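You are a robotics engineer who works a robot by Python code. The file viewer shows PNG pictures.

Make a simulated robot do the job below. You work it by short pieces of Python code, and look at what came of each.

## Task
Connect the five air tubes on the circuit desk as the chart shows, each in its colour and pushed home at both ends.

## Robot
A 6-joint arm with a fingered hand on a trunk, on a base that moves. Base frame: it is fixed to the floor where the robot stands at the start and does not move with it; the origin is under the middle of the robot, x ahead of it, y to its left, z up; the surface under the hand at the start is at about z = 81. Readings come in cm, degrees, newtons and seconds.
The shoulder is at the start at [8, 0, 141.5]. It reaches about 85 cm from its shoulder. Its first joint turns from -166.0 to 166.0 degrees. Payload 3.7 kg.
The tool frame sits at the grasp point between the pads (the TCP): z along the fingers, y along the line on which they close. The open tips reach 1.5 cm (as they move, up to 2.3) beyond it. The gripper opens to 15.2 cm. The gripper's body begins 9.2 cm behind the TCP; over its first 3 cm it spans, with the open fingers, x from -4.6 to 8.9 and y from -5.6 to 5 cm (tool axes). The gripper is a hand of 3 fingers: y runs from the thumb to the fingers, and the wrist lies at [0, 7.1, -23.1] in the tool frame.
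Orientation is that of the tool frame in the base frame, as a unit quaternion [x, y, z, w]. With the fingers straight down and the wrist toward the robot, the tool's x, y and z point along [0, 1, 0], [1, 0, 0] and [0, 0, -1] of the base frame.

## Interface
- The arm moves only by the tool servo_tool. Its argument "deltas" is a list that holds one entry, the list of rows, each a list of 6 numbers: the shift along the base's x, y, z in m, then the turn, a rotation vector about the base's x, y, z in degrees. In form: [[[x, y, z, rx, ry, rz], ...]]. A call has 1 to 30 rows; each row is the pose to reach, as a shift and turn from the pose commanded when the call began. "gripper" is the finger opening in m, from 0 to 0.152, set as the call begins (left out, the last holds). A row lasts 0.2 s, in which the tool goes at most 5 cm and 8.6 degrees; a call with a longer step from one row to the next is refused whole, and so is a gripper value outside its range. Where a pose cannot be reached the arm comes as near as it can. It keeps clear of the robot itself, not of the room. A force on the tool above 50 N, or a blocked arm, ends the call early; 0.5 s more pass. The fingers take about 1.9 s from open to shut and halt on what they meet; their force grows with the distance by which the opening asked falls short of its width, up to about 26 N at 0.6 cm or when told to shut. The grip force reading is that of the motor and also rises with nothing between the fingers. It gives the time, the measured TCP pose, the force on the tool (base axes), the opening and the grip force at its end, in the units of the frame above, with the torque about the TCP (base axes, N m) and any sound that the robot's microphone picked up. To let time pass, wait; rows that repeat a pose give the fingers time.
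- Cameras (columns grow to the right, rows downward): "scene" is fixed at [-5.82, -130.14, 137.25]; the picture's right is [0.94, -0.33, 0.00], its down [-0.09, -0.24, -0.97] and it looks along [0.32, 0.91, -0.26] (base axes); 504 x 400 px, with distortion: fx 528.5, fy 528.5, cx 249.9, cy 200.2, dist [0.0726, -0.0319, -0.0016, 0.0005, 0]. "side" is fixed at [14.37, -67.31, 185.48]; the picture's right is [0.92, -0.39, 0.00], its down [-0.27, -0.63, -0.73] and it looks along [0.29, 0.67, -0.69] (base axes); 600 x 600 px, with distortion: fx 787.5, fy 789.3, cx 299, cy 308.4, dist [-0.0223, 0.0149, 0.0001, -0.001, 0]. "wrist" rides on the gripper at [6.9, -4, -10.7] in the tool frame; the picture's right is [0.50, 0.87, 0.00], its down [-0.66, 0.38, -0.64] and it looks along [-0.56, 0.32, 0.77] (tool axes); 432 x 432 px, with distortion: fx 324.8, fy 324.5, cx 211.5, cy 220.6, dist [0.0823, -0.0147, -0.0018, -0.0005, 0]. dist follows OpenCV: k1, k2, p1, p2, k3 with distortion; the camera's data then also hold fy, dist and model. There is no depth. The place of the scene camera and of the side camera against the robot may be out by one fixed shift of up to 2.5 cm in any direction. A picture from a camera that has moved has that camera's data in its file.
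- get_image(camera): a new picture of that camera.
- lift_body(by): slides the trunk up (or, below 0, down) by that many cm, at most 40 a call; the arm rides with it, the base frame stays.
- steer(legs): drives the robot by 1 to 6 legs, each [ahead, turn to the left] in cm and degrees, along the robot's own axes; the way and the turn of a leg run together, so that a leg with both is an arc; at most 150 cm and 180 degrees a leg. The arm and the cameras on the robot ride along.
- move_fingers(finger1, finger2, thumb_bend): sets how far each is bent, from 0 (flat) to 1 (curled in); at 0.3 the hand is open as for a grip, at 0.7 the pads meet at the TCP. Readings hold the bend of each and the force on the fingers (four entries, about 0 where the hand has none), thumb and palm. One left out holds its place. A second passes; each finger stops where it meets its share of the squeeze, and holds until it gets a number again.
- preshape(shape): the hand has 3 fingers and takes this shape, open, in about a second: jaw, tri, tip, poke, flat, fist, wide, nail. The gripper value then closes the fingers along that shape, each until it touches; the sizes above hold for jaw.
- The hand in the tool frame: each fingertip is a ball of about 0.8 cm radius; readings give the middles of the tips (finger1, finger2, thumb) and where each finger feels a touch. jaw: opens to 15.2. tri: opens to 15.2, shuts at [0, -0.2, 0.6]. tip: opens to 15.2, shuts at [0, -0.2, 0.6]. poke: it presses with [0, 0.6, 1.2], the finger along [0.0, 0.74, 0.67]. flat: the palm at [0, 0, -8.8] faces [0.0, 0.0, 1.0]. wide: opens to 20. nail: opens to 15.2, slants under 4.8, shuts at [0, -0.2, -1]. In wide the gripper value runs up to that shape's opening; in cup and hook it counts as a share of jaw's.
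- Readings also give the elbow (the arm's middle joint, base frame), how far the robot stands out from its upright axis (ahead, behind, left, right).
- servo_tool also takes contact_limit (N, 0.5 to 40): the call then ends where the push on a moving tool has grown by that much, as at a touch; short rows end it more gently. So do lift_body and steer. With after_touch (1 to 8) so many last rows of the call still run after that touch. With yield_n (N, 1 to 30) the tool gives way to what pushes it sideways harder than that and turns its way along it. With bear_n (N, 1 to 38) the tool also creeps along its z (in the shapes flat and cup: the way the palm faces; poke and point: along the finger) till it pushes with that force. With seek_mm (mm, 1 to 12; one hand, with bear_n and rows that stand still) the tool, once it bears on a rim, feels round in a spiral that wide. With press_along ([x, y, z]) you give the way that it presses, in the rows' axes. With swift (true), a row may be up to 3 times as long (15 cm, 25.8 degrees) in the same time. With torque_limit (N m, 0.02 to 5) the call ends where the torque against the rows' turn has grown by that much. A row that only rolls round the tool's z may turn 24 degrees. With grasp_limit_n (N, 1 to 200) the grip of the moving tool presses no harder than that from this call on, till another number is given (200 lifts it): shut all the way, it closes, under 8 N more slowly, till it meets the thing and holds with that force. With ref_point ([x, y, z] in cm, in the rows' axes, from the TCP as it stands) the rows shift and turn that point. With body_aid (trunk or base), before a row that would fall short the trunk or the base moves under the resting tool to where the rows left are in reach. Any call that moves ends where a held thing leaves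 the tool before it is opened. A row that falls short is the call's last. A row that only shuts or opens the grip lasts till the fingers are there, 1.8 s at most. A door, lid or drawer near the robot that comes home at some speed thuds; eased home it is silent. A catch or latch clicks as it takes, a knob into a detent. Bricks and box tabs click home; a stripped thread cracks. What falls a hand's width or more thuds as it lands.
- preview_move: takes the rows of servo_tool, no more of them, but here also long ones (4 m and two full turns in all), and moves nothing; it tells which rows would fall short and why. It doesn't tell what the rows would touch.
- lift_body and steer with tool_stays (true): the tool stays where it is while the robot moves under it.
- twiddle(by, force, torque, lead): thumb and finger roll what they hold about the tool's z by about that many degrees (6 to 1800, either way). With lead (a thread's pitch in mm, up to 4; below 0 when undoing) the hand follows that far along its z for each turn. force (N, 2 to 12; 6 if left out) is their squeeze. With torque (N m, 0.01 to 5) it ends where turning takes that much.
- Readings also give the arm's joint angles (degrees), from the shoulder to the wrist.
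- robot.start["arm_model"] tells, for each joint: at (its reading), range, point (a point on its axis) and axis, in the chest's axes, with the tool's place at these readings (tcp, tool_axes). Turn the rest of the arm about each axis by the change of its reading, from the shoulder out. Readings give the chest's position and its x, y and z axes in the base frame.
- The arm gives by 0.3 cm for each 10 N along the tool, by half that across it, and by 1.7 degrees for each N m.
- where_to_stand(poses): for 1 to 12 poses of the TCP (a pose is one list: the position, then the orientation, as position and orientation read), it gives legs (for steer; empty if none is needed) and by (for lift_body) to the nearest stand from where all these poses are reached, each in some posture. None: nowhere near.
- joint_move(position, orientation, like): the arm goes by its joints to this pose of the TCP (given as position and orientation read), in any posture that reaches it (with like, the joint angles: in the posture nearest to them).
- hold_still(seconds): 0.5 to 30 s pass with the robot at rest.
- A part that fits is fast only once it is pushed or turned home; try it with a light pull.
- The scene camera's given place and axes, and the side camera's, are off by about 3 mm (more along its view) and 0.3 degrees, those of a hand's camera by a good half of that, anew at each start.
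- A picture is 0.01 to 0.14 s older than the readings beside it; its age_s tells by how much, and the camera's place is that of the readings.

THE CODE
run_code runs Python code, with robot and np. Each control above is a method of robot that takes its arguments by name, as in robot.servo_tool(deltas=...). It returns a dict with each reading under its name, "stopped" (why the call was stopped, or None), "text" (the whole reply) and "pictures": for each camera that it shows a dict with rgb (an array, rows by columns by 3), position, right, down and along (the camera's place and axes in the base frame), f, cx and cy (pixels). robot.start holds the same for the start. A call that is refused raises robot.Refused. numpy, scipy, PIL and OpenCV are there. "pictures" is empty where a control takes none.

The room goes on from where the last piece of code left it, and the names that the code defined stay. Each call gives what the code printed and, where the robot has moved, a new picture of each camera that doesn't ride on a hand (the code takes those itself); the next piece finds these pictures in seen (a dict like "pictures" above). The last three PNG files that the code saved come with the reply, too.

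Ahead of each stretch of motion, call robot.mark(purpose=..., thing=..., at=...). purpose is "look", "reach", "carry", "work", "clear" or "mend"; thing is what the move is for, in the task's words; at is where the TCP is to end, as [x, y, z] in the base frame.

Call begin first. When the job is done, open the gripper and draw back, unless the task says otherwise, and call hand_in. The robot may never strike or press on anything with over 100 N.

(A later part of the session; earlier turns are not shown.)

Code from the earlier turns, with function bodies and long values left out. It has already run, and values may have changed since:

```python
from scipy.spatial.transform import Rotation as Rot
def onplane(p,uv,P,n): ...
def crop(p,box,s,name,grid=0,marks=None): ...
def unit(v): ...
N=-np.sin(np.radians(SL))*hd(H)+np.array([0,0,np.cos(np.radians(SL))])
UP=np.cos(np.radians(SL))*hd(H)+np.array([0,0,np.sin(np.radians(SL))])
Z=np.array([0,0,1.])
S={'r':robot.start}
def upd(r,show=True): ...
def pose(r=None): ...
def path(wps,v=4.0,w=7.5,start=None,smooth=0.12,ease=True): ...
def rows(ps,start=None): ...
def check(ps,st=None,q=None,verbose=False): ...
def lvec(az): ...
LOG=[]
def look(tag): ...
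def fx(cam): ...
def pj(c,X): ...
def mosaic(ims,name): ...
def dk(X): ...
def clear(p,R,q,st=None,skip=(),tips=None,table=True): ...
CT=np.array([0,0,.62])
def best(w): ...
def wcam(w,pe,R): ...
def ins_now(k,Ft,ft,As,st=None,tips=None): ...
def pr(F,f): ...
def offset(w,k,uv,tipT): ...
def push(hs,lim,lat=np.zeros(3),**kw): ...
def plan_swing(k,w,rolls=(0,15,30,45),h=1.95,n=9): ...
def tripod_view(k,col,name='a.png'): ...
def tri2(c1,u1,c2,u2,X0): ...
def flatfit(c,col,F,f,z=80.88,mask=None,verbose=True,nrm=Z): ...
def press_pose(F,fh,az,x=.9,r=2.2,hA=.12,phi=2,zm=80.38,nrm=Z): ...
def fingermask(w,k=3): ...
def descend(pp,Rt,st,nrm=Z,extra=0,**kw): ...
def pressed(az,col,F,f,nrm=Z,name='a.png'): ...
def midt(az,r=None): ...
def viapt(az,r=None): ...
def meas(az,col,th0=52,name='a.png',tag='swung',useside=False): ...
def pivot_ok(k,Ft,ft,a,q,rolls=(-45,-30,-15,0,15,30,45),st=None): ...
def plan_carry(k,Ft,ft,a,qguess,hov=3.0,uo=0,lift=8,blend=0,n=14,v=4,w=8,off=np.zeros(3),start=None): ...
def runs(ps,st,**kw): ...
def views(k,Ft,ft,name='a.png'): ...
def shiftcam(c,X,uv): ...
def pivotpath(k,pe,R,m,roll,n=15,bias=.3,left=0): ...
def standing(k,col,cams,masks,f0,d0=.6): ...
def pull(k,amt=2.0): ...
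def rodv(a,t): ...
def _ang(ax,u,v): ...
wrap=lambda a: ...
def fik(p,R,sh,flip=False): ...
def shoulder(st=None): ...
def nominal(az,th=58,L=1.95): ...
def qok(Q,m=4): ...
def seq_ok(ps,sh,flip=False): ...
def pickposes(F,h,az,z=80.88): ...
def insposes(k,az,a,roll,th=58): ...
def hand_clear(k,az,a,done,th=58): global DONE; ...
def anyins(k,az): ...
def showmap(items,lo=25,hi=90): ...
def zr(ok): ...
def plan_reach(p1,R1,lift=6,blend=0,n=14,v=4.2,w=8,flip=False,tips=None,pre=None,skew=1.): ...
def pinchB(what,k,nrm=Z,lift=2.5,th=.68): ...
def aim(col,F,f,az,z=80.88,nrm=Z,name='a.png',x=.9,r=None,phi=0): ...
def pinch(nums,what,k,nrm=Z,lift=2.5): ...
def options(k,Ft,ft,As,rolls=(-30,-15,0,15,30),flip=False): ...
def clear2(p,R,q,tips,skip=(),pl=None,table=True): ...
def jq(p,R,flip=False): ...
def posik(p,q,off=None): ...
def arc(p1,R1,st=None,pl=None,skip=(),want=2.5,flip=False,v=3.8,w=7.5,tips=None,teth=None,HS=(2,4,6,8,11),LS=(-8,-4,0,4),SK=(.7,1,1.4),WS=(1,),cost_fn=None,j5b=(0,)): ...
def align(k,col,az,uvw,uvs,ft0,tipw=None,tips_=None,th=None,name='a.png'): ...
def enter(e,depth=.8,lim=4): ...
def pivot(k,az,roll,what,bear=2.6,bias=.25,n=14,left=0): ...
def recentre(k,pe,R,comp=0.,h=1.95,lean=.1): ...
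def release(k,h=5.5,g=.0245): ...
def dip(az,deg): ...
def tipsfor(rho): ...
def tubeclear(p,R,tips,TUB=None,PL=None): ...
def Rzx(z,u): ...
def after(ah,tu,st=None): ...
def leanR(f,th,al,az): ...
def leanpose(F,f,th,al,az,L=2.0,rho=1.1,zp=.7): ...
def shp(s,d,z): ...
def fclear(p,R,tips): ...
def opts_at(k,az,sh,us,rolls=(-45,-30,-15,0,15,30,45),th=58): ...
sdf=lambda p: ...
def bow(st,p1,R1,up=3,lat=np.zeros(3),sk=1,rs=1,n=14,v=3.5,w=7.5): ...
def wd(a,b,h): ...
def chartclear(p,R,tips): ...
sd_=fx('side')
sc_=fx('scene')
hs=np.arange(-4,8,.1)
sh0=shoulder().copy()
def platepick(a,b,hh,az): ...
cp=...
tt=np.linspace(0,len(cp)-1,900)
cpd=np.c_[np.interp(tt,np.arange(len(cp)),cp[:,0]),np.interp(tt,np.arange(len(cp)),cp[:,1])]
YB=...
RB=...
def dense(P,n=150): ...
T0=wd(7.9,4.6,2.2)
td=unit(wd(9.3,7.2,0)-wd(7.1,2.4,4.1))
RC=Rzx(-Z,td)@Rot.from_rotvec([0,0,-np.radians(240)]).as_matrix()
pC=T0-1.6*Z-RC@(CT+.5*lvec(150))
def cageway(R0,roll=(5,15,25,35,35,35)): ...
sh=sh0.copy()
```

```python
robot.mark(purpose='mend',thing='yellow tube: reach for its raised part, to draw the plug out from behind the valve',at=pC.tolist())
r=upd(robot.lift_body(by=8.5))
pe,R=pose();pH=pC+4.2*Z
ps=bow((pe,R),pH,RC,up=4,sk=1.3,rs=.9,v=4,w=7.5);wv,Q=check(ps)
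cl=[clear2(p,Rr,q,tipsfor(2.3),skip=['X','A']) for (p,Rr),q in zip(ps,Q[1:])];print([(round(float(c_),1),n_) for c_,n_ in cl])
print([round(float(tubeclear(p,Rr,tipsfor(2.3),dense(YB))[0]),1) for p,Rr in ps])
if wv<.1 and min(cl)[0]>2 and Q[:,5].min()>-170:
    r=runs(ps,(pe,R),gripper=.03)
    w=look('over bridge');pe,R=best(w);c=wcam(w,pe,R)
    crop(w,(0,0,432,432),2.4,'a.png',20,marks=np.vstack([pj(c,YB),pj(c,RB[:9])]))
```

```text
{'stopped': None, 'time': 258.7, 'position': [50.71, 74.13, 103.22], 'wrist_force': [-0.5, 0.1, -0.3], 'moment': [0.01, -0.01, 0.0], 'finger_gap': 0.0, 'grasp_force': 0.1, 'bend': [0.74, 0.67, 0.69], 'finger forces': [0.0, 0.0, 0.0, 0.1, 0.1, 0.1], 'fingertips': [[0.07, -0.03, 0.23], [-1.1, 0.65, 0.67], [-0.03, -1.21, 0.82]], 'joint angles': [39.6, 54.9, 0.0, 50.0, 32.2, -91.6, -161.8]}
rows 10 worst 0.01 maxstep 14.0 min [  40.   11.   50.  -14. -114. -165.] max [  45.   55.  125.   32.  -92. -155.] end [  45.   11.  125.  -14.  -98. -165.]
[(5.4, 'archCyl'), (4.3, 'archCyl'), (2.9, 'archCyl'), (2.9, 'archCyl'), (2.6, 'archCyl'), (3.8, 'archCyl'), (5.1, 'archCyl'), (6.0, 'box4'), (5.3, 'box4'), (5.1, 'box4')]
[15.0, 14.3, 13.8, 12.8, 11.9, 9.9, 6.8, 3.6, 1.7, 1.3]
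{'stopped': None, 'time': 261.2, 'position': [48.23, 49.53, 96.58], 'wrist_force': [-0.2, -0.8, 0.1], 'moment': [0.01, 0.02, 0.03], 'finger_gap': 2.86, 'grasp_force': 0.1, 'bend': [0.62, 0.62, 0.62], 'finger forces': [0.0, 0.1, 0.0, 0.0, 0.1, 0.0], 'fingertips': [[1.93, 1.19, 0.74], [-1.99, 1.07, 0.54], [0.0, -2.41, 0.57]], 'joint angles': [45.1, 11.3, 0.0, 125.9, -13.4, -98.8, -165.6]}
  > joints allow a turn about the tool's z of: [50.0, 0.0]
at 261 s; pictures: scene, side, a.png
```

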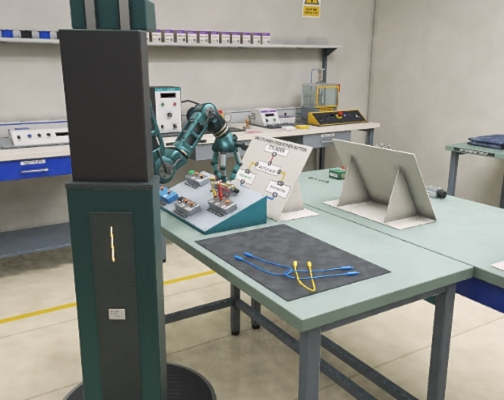

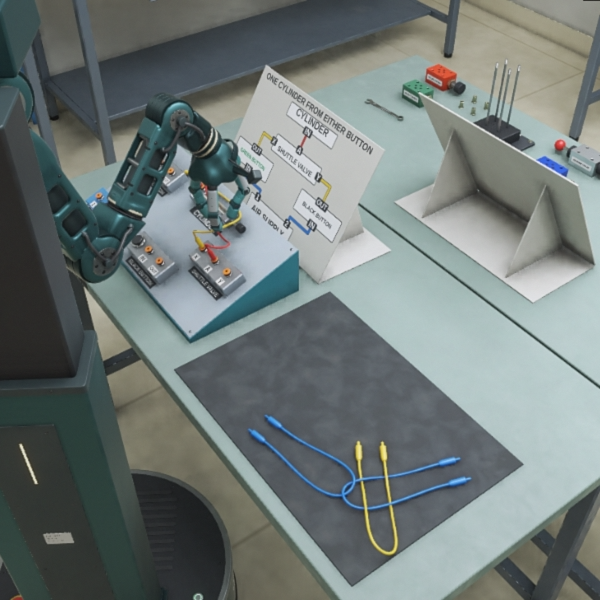

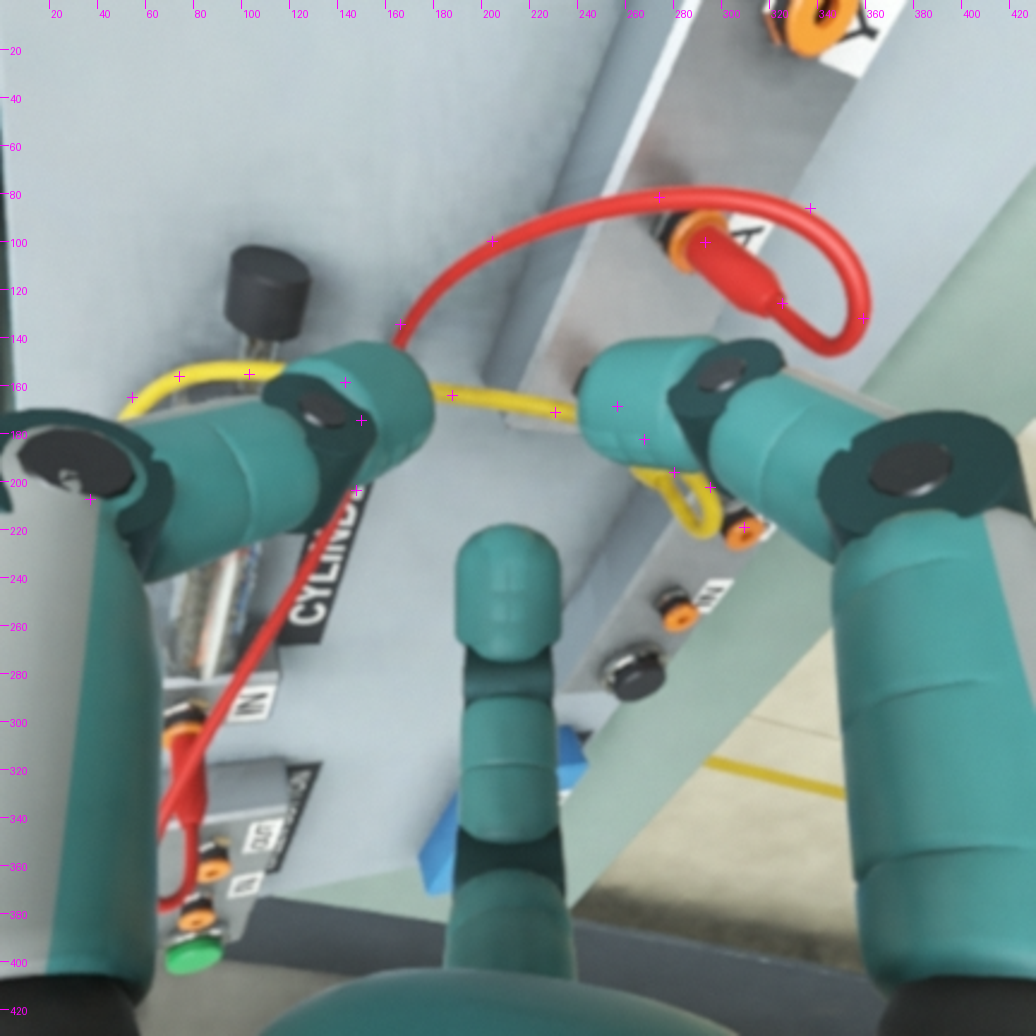

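```python
ps=[(pe+(pC-pe)*t,RC) for t in(.2,.5,.75,.92,1,1)]
r=upd(robot.servo_tool(deltas=[rows(ps,(pe,R))],contact_limit=4))
w=look('around bridge');im1=crop(w,(100,90,340,330),3.5,None,20)
im1.save('a.png')
```

```text
{'stopped': None, 'time': 263.3, 'position': [48.62, 49.59, 92.17], 'wrist_force': [0.0, -0.6, 0.1], 'moment': [-0.03, 0.02, -0.01], 'finger_gap': 2.86, 'grasp_force': 0.0, 'bend': [0.62, 0.62, 0.62], 'finger forces': [0.0, 0.1, 0.1, 0.1, 0.0, 0.1], 'fingertips': [[1.93, 1.19, 0.74], [-1.99, 1.07, 0.54], [0.0, -2.41, 0.57]], 'joint angles': [45.1, 7.3, 0.0, 120.0, -13.3, -89.1, -163.3]}
  > joints allow a turn about the tool's z of: [60.0, -10.0]
at 263 s; pictures: scene, side, a.png
```

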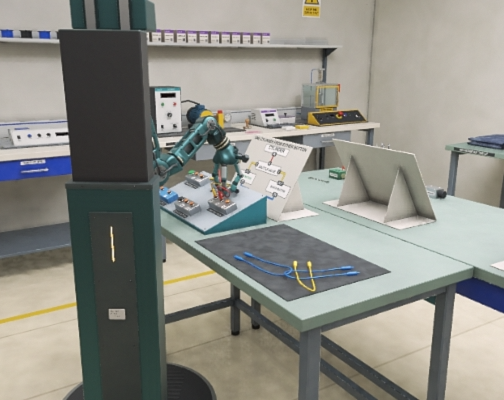

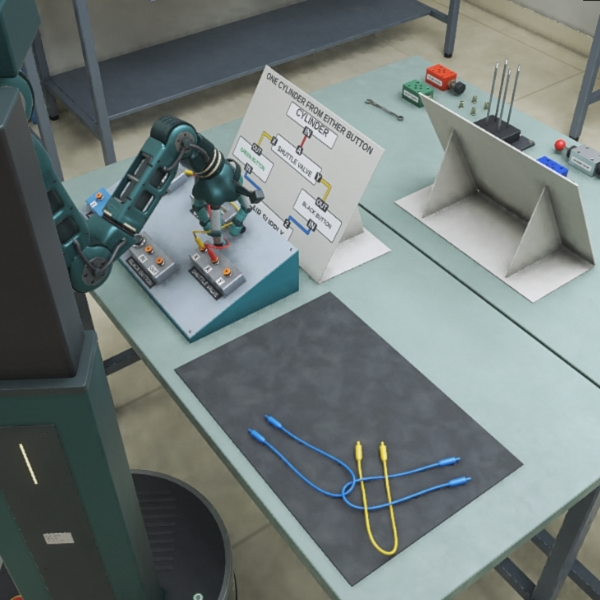

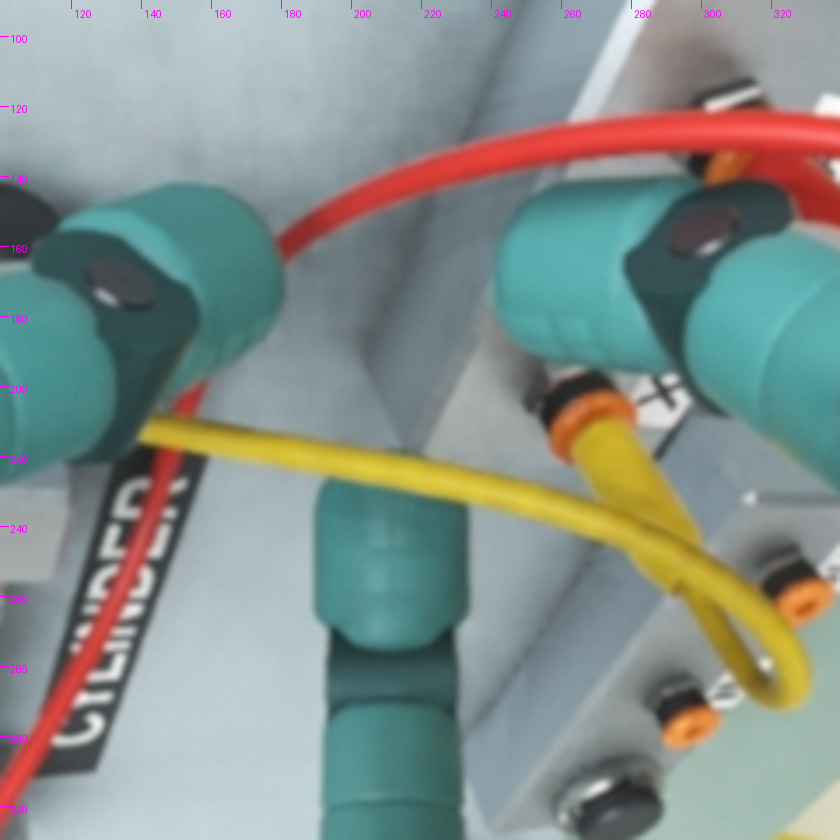

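```python
r=upd(robot.servo_tool(deltas=[[[0,0,0,0,0,0]]],gripper=0,grasp_limit_n=12))
w=look('caged');im1=crop(w,(100,90,340,330),3.5,None,20)
pe,R=best(w);WAY=cageway(RC)
robot.mark(purpose='mend',thing='yellow tube: draw its plug out from behind the green button valve',at=WAY[3][0].tolist())
ps=path(WAY[:1],v=1.5,w=4,start=(pe,R));wv,Q=check(ps)
if wv<.1:
    r=runs(ps,(pe,R),contact_limit=6)
    w=look('caged up');mosaic([im1,crop(w,(100,90,340,330),3.5,None,20)],'a.png')
```

```text
{'stopped': None, 'time': 264.8, 'position': [48.61, 49.58, 92.17], 'wrist_force': [-1.2, -0.4, 1.1], 'moment': [-0.01, -0.01, 0.01], 'finger_gap': 0.01, 'grasp_force': 12.2, 'bend': [0.7, 0.7, 0.7], 'finger forces': [0.0, 0.0, 0.0, 0.0, 0.1, 0.0], 'fingertips': [[0.57, 0.44, 0.75], [-0.67, 0.42, 0.61], [0.0, -0.62, 0.62]], 'joint angles': [45.1, 7.3, 0.0, 120.0, -13.3, -89.1, -163.3]}
  > mean force: [0.1, -0.05, 0.08]
  > joints allow a turn about the tool's z of: [60.0, -10.0]
rows 7 worst 0.0 maxstep 2.0 min [  37.    7.  120.  -17.  -91. -164.] max [  45.    7.  131.  -13.  -89. -163.] end [  37.    7.  131.  -17.  -91. -164.]
{'stopped': None, 'time': 268.0, 'position': [47.75, 52.94, 98.14], 'wrist_force': [0.7, -0.9, 0.0], 'moment': [0.04, 0.0, 0.0], 'finger_gap': 0.01, 'grasp_force': 12.1, 'bend': [0.7, 0.71, 0.7], 'finger forces': [0.0, 0.1, 0.0, 0.1, 0.0, 0.1], 'fingertips': [[0.56, 0.29, 0.72], [-0.55, 0.35, 0.59], [0.01, -0.53, 0.6]], 'joint angles': [37.6, 7.4, 0.0, 131.3, -17.5, -90.9, -164.2]}
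  > joints allow a turn about the tool's z of: [50.0, 0.0]
at 268 s; pictures: scene, side, a.png
```

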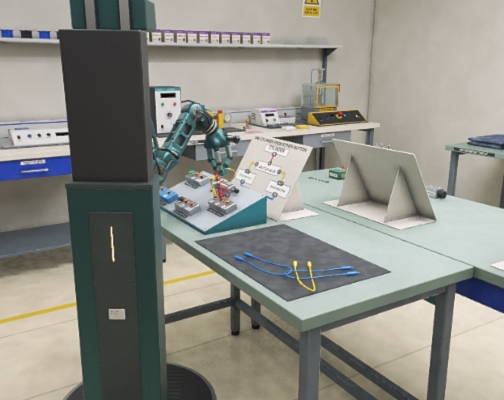

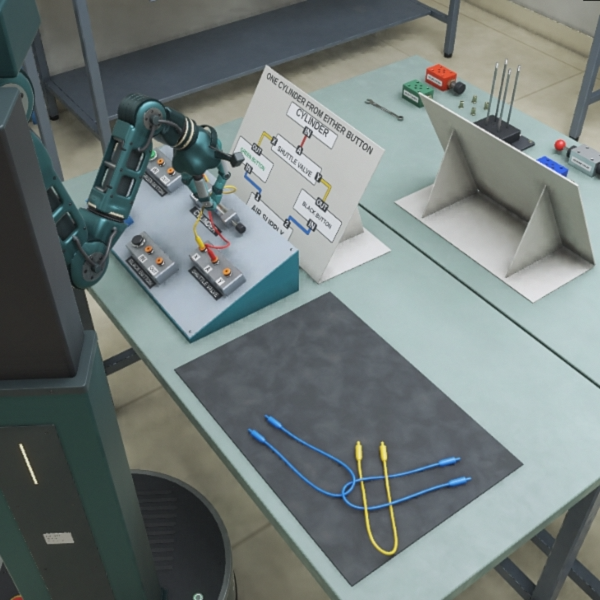

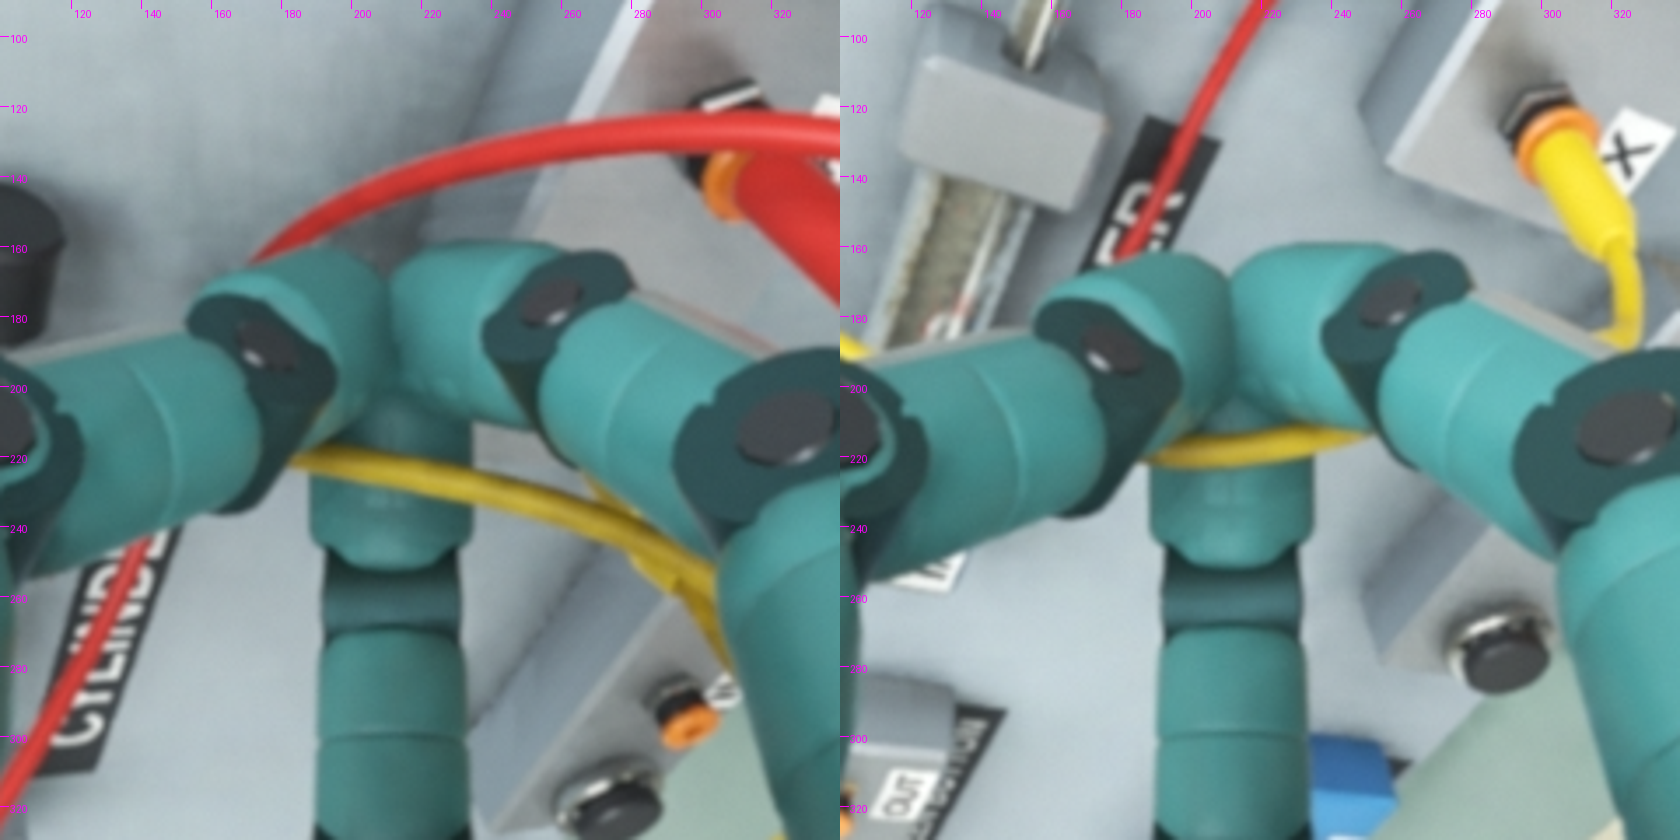

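```python
pe,R=best(LOG[-1]);ps=path(WAY[1:3],v=2,w=5,start=(pe,R));wv,Q=check(ps)
print([round(float(clear2(p,Rr,q,S['r']['fingertips'])[0]),1) for (p,Rr),q in zip(ps,Q[1:])])
assert wv<.1
r=runs(ps,(pe,R),contact_limit=6)
w=look('drawn');sd_=fx('side');sc_=fx('scene')
mosaic([crop(w,(0,0,432,432),2,None,20),crop(sc_,(170,120,250,205),10,None,10)],'a.png')
```

```text
rows 13 worst 0.01 maxstep 4.0 min [   4.    7.  126.  -40.  -91. -165.] max [  38.   20.  135.  -18.  -83. -162.] end [   4.   20.  126.  -40.  -87. -165.]
[4.7, 5.7, 5.0, 4.1, 3.8, 4.3, 5.2, 5.9, 6.5, 7.4, 8.6, 9.7, 10.2]
{'stopped': "stopped in row 10: the force on the tool changed by as much as was asked; the commanded pose now lies on the row's line, as far along as the tool got", 'time': 275.0, 'position': [45.29, 65.17, 105.93], 'wrist_force': [0.2, -2.6, -2.3], 'moment': [-0.01, -0.01, 0.04], 'finger_gap': 0.01, 'grasp_force': 12.0, 'bend': [0.7, 0.71, 0.7], 'finger forces': [0.0, 0.0, 0.1, 0.0, 0.0, 0.1], 'fingertips': [[0.56, 0.29, 0.72], [-0.55, 0.35, 0.59], [0.01, -0.53, 0.6]], 'joint angles': [12.0, 13.3, 0.0, 132.8, -36.4, -84.9, -163.3]}
  > joints allow a turn about the tool's z of: [70.0, 0.0]
  > stopped in row 10: the force on the tool changed by as much as was asked; the commanded pose now lies on the row's line, as far along as the tool got
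at 276 s; pictures: scene, side, a.png
```

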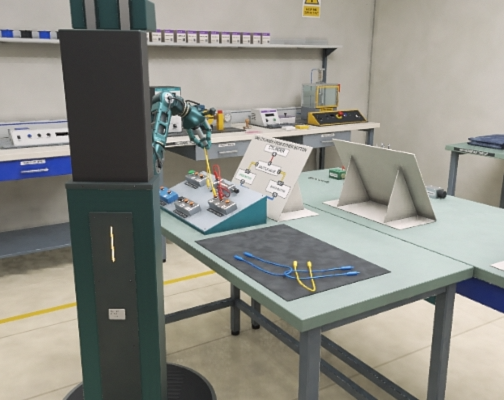

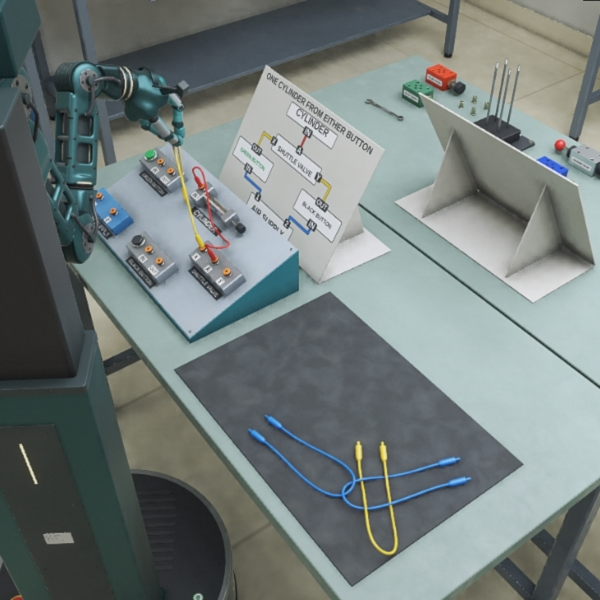

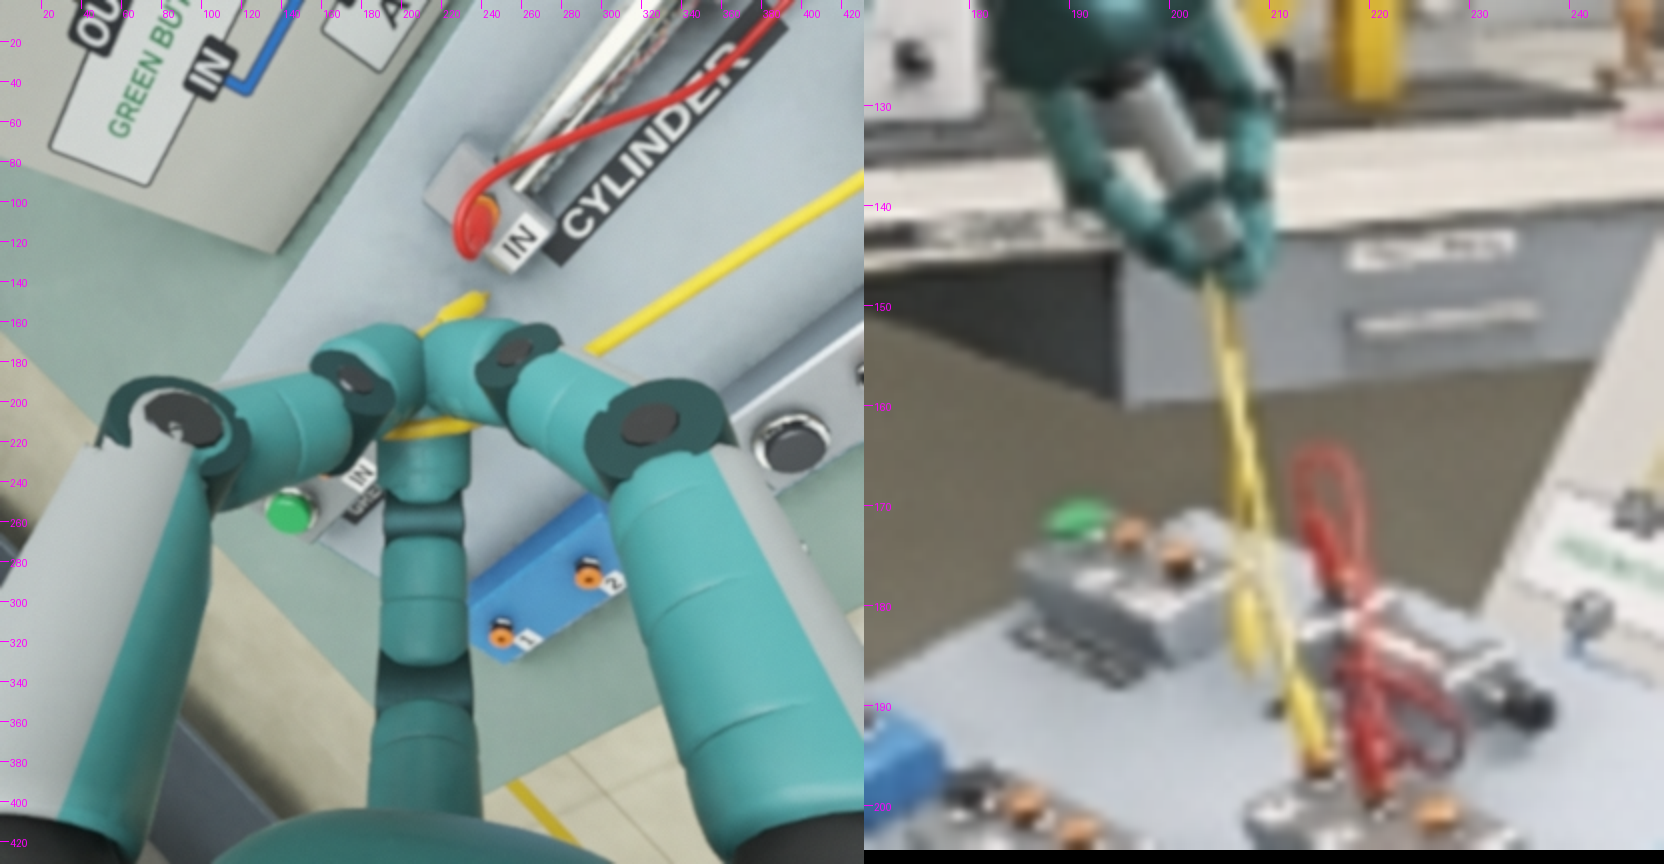

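```python
pe,R=best(w);c=wcam(w,pe,R);print('cage',dk(pe+R@CT))
a=tri2(c,(240,146),sc_,(208,186.5),wd(24,4,-2))
print(dk(a[0]),a[1],pj(sd_,a[0]))
crop(sd_,(160,130,230,260),8,'a.png',10,marks=pj(sd_,a[0]))
```

```text
cage [[23.55  9.73 13.33]]
[[26.72  6.23 -3.71]] [0.27 0.81 1.88 0.06] [[187.66 197.12]]
at 276 s; pictures: a.png
```

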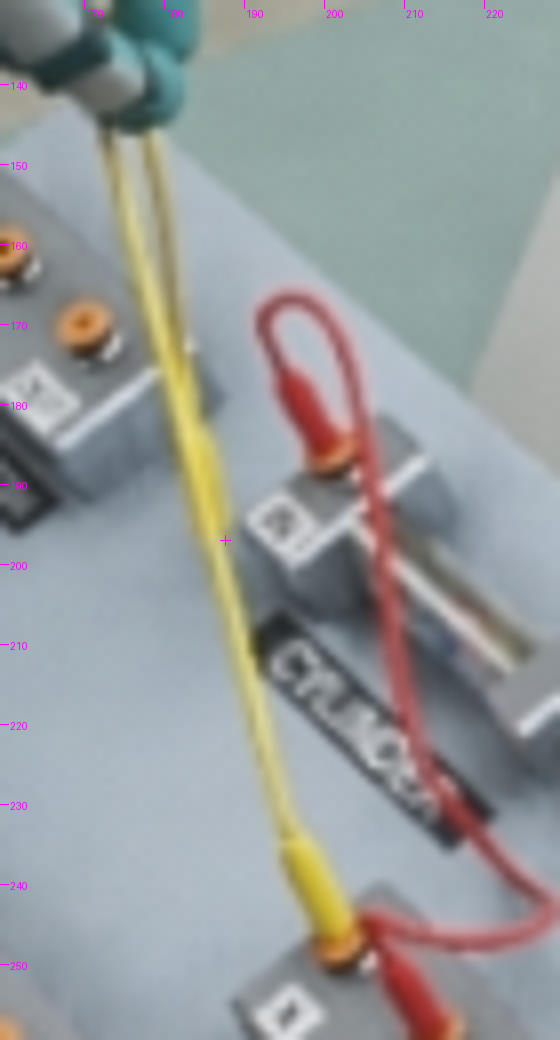

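```python
R1=Rzx(-unit(N-.08*UP),R[:,0]);W=[(wd(23.6,7.8,14.1)-R1@CT,R1),(wd(24.8,5.0,13.9)-R1@CT,R1)]
ps=path(W,v=1.2,w=4,start=(pe,R));wv,Q=check(ps);assert wv<.1
robot.mark(purpose='mend',thing='yellow plug: lay it in the middle lane of the desk',at=wd(14.5,-2,4).tolist())
r=runs(ps,(pe,R),contact_limit=5)
w=look('hanging');sd_=fx('side');sc_=fx('scene');pe,R=best(w);c=wcam(w,pe,R)
mosaic([crop(w,(100,60,340,300),3.3,None,20),crop(sd_,(140,135,220,255),7,None,10),crop(sc_,(175,140,225,205),12,None,10)],'a.png')
```

```text
rows 7 worst 0.01 maxstep 3.0 min [   5.   11.  133.  -41.  -91. -164.] max [  12.   14.  135.  -36.  -85. -160.] end [   5.   11.  135.  -41.  -91. -160.]
{'stopped': None, 'time': 279.5, 'position': [40.67, 65.3, 104.97], 'wrist_force': [1.3, -0.9, -2.0], 'moment': [-0.01, 0.02, 0.04], 'finger_gap': 0.01, 'grasp_force': 11.7, 'bend': [0.7, 0.71, 0.7], 'finger forces': [0.0, 0.0, 0.1, 0.1, 0.0, 0.0], 'fingertips': [[0.56, 0.29, 0.72], [-0.55, 0.31, 0.47], [0.01, -0.53, 0.6]], 'joint angles': [5.5, 11.0, 0.0, 136.1, -40.1, -90.6, -160.6]}
  > joints allow a turn about the tool's z of: [50.0, -10.0]
at 281 s; pictures: scene, side, a.png
```

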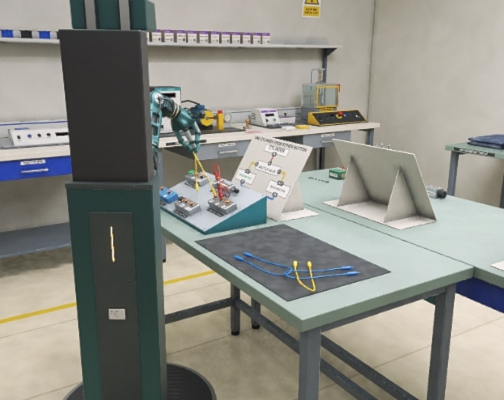

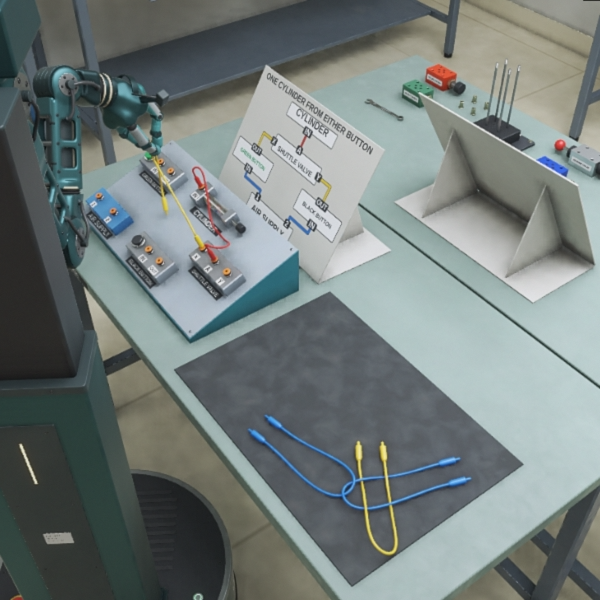

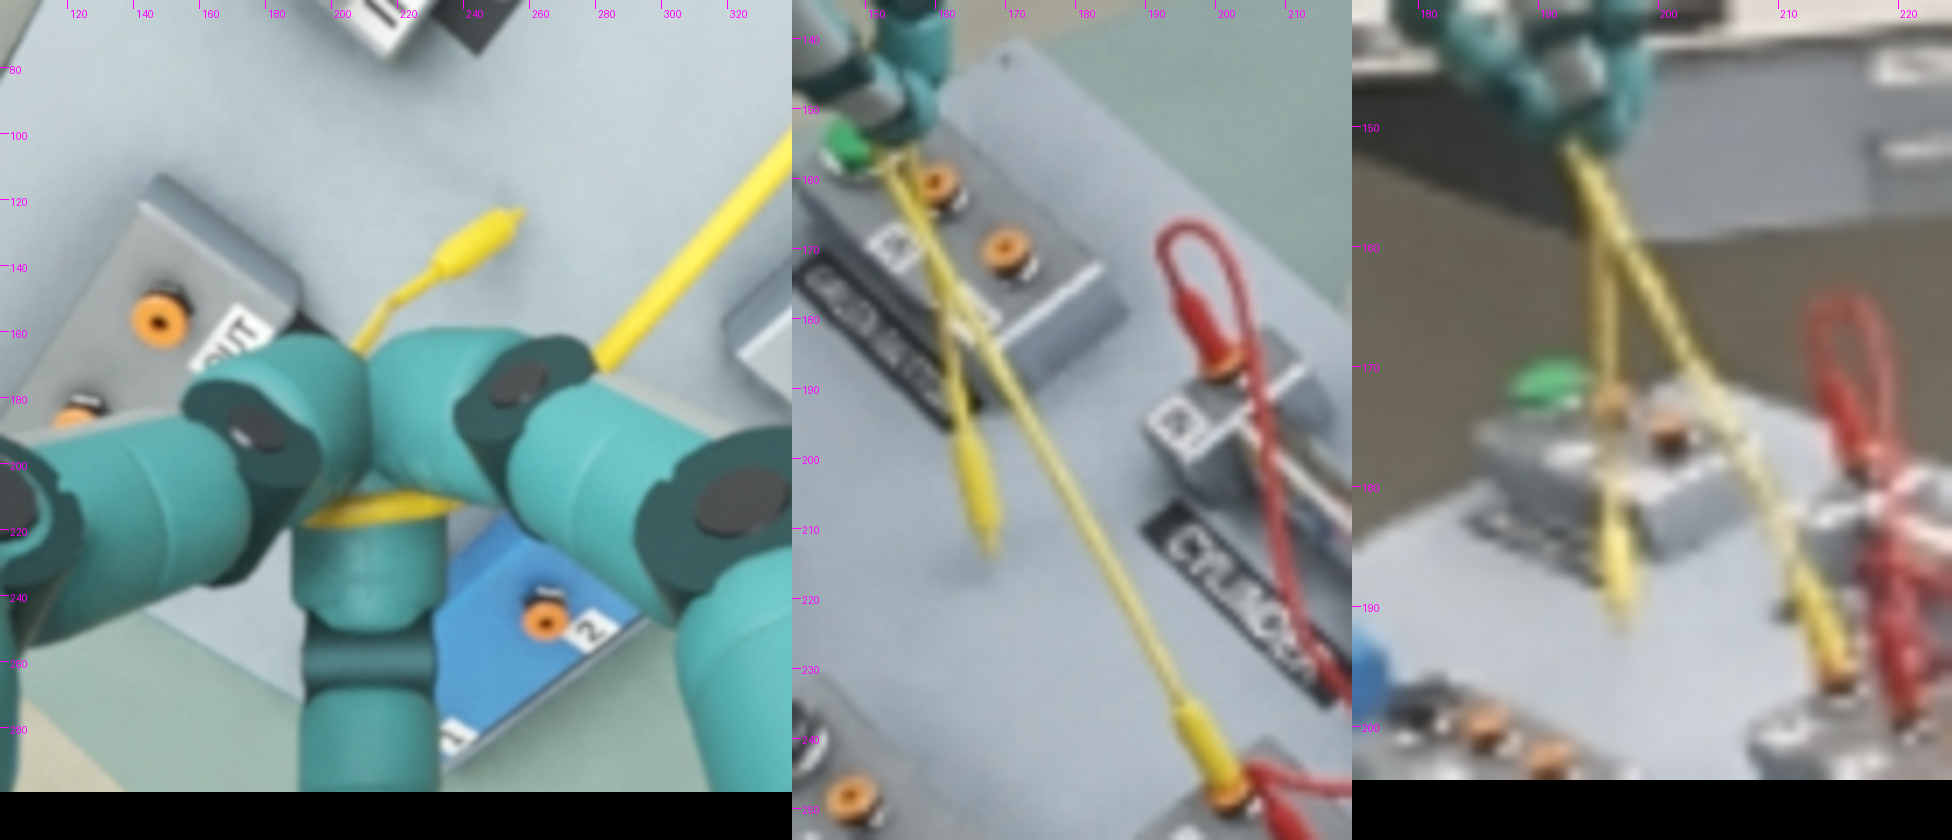

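```python
W=[]
for x,ro in (((21.8,3.6,12.2),-3),((17.3,1.5,9.3),-8),((14.3,-.3,5.9),-12),((13.4,-1.6,3.8),-14)):
    R_=Rzx(-N,Rot.from_rotvec([0,0,np.radians(ro)]).as_matrix()@R[:,0]);W.append((wd(*x)-R_@CT,R_))
ps=path(W,v=1.6,w=4,start=(pe,R));wv,Q=check(ps)
print([(round(float(c_),1),n_) for c_,n_ in [clear2(p,Rr,q,S['r']['fingertips']) for (p,Rr),q in zip(ps,Q[1:])]][-5:]);print(Q[:,2].round())
assert wv<.1
r=runs(ps,(pe,R))
w=look('laid');sd_=fx('side');sc_=fx('scene');pe,R=best(w);c=wcam(w,pe,R)
mosaic([crop(w,(0,0,432,432),2,None,20),crop(sd_,(130,170,230,270),8,None,10)],'a.png')
```

```text
rows 13 worst 0.01 maxstep 3.0 min [   6.  -13.  135.  -40.  -93. -161.] max [  20.   11.  140.  -35.  -73. -142.] end [  20.  -13.  135.  -36.  -73. -142.]
[(4.1, 'archX'), (2.7, 'archX'), (1.6, 'archX'), (1.1, 'archX'), (1.0, 'archX')]
[136. 136. 137. 137. 138. 139. 140. 140. 140. 139. 138. 137. 136. 135.]
{'stopped': None, 'time': 283.6, 'position': [40.49, 53.65, 93.09], 'wrist_force': [0.5, -0.4, 0.0], 'moment': [0.03, 0.0, -0.01], 'finger_gap': 0.01, 'grasp_force': 12.2, 'bend': [0.7, 0.71, 0.7], 'finger forces': [0.0, 0.1, 0.0, 0.1, 0.1, 0.0], 'fingertips': [[0.56, 0.29, 0.72], [-0.55, 0.31, 0.47], [-0.02, -0.68, 0.65]], 'joint angles': [20.3, -13.2, 0.0, 134.9, -36.0, -72.7, -142.8]}
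  > joints allow a turn about the tool's z of: [60.0, -20.0]
at 284 s; pictures: scene, side, a.png
```

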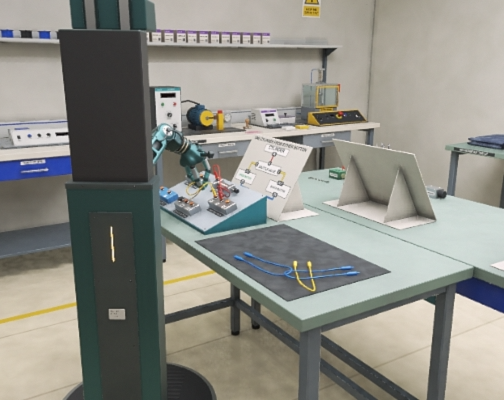

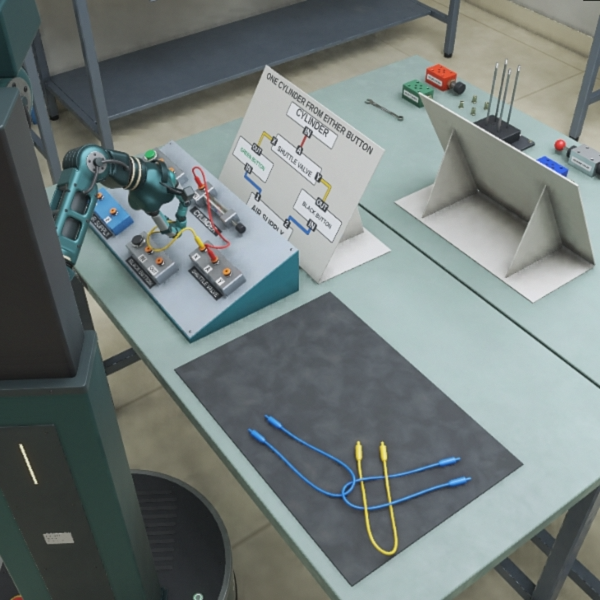

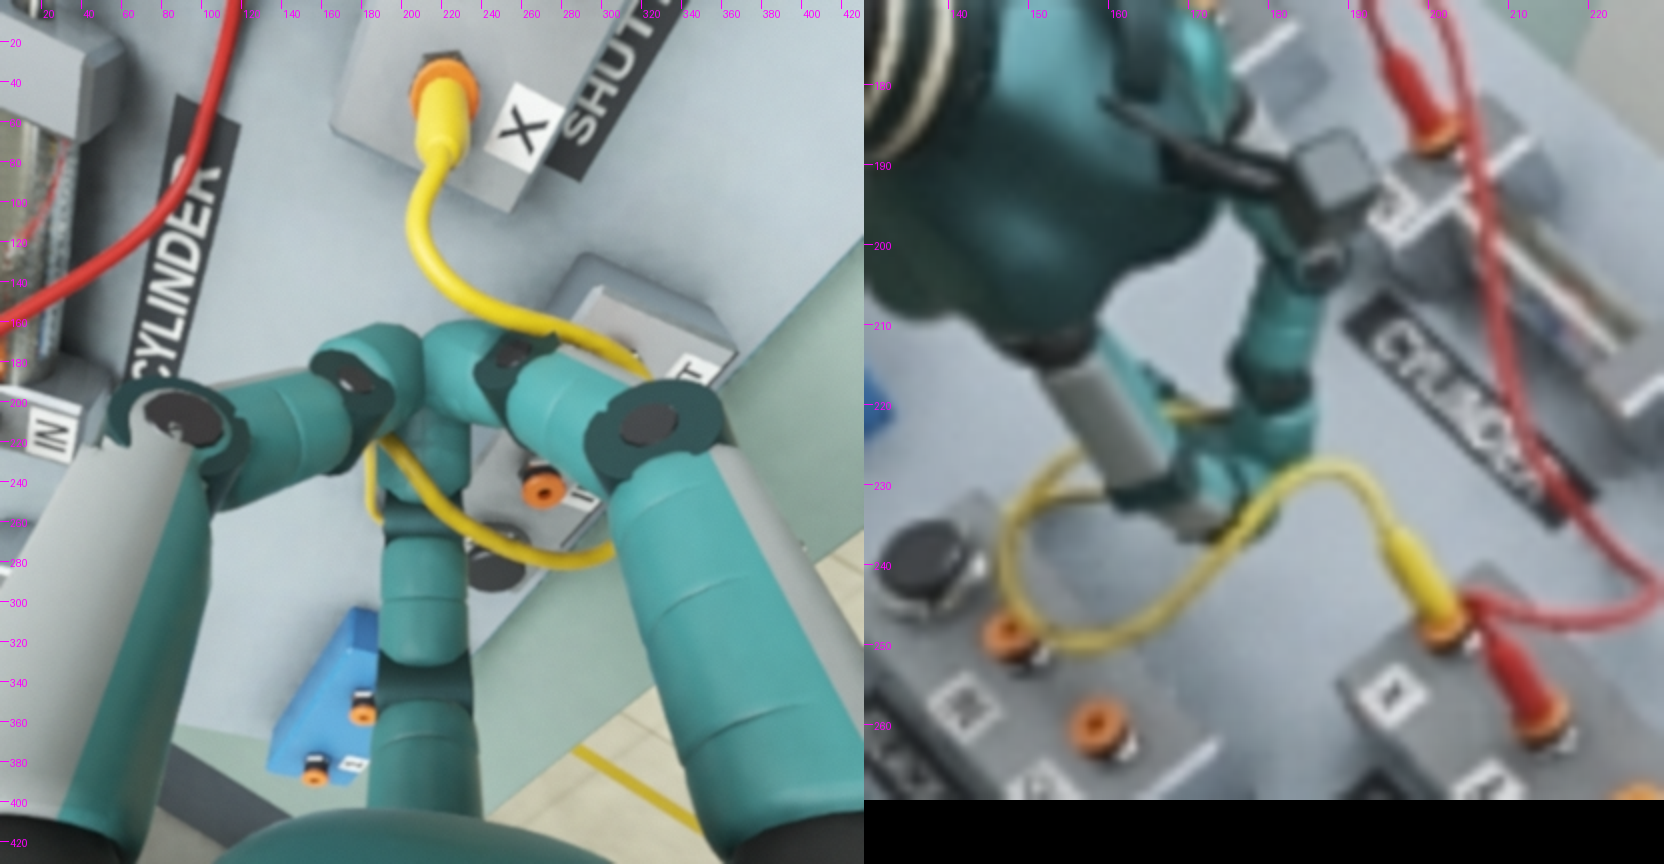

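```python
M=np.array([wd(a,b,-3.33) for a in(22,26) for b in(-5,-2.5,0,2.5)])
mosaic([crop(sc_,(165,165,225,215),16,None,5,marks=pj(sc_,M)),crop(w,(140,190,260,330),6,None,10,marks=pj(c,M))],'a.png');print(pj(c,M).round(),pj(sd_,M).round())
```

```text
[[206. 239.]
 [176. 229.]
 [144. 219.]
 [110. 207.]
 [187. 271.]
 [159. 262.]
 [129. 254.]
 [ 97. 244.]] [[156. 239.]
 [166. 232.]
 [175. 225.]
 [184. 217.]
 [147. 230.]
 [156. 223.]
 [166. 215.]
 [175. 208.]]
at 284 s; pictures: a.png
```

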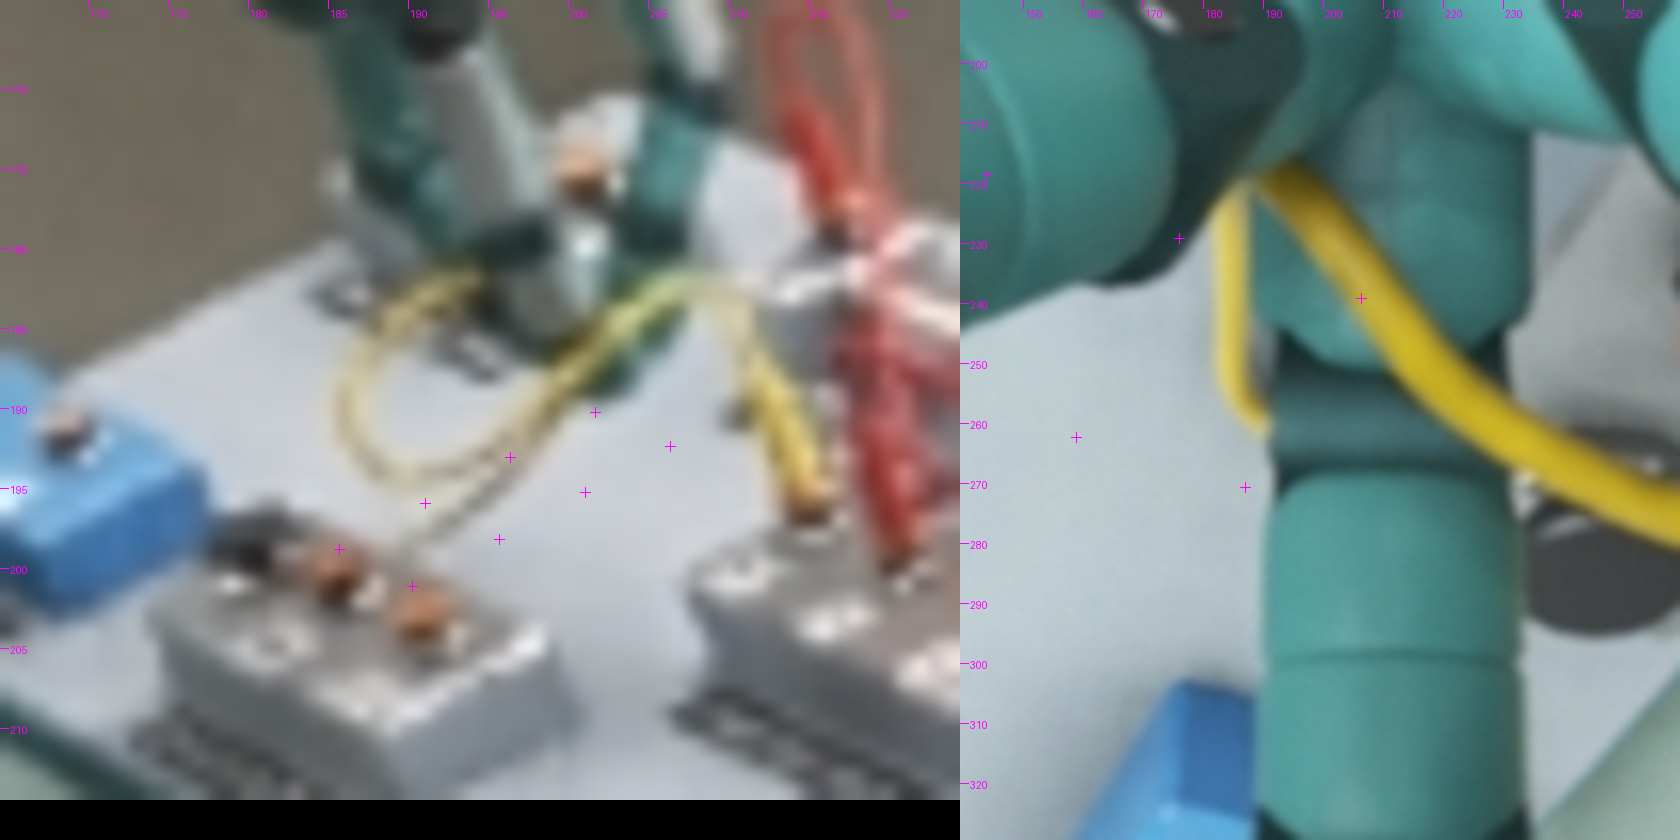

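```python
W=[]
for x,ro in (((13.6,1.8,5.6),0),((11.6,6.0,4.6),0),((10.9,6.8,3.6),0),((11.6,6.3,1.6),0)):
    R_=Rzx(-N,Rot.from_rotvec([0,0,np.radians(ro)]).as_matrix()@R[:,0]);W.append((wd(*x)-R_@CT,R_))
ps=path(W,v=1.2,w=4,start=(pe,R),smooth=.06);wv,Q=check(ps)
print([(round(float(c_),1),n_) for c_,n_ in [clear2(p,Rr,q,S['r']['fingertips']) for (p,Rr),q in zip(ps,Q[1:])]])
assert wv<.1
r=runs(ps,(pe,R),contact_limit=5)
w=look('laid');sd_=fx('side');sc_=fx('scene');pe,R=best(w);c=wcam(w,pe,R)
M=np.array([wd(a,b,-3.33) for a in(22,26) for b in(-5,-2.5,0,2.5)])
mosaic([crop(w,(0,0,432,432),2,None,20),crop(sd_,(130,170,230,270),8,None,10,marks=pj(sd_,M))],'a.png')
```

```text
rows 13 worst 0.0 maxstep 2.0 min [  20.  -13.  126.  -36.  -77. -157.] max [  35.   -1.  136.  -23.  -68. -143.] end [  34.   -2.  126.  -24.  -68. -154.]
[(0.9, 'archX'), (0.8, 'archX'), (1.0, 'archX'), (1.5, 'archX'), (1.8, 'archX'), (1.9, 'archX'), (2.3, 'archX'), (2.8, 'archX'), (3.4, 'archA'), (2.9, 'archA'), (2.3, 'archA'), (1.7, 'box4'), (1.4, 'box4')]
{'stopped': None, 'time': 289.1, 'position': [48.78, 53.85, 93.99], 'wrist_force': [0.1, 0.8, 0.3], 'moment': [-0.01, -0.01, -0.01], 'finger_gap': 0.01, 'grasp_force': 12.0, 'bend': [0.7, 0.71, 0.7], 'finger forces': [0.1, 0.0, 0.0, 0.0, 0.1, 0.1], 'fingertips': [[0.56, 0.29, 0.72], [-0.55, 0.31, 0.47], [-0.02, -0.68, 0.65]], 'joint angles': [34.1, -2.0, 0.0, 126.3, -24.4, -69.1, -154.8]}
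  > joints allow a turn about the tool's z of: [70.0, -10.0]
at 290 s; pictures: scene, side, a.png
```

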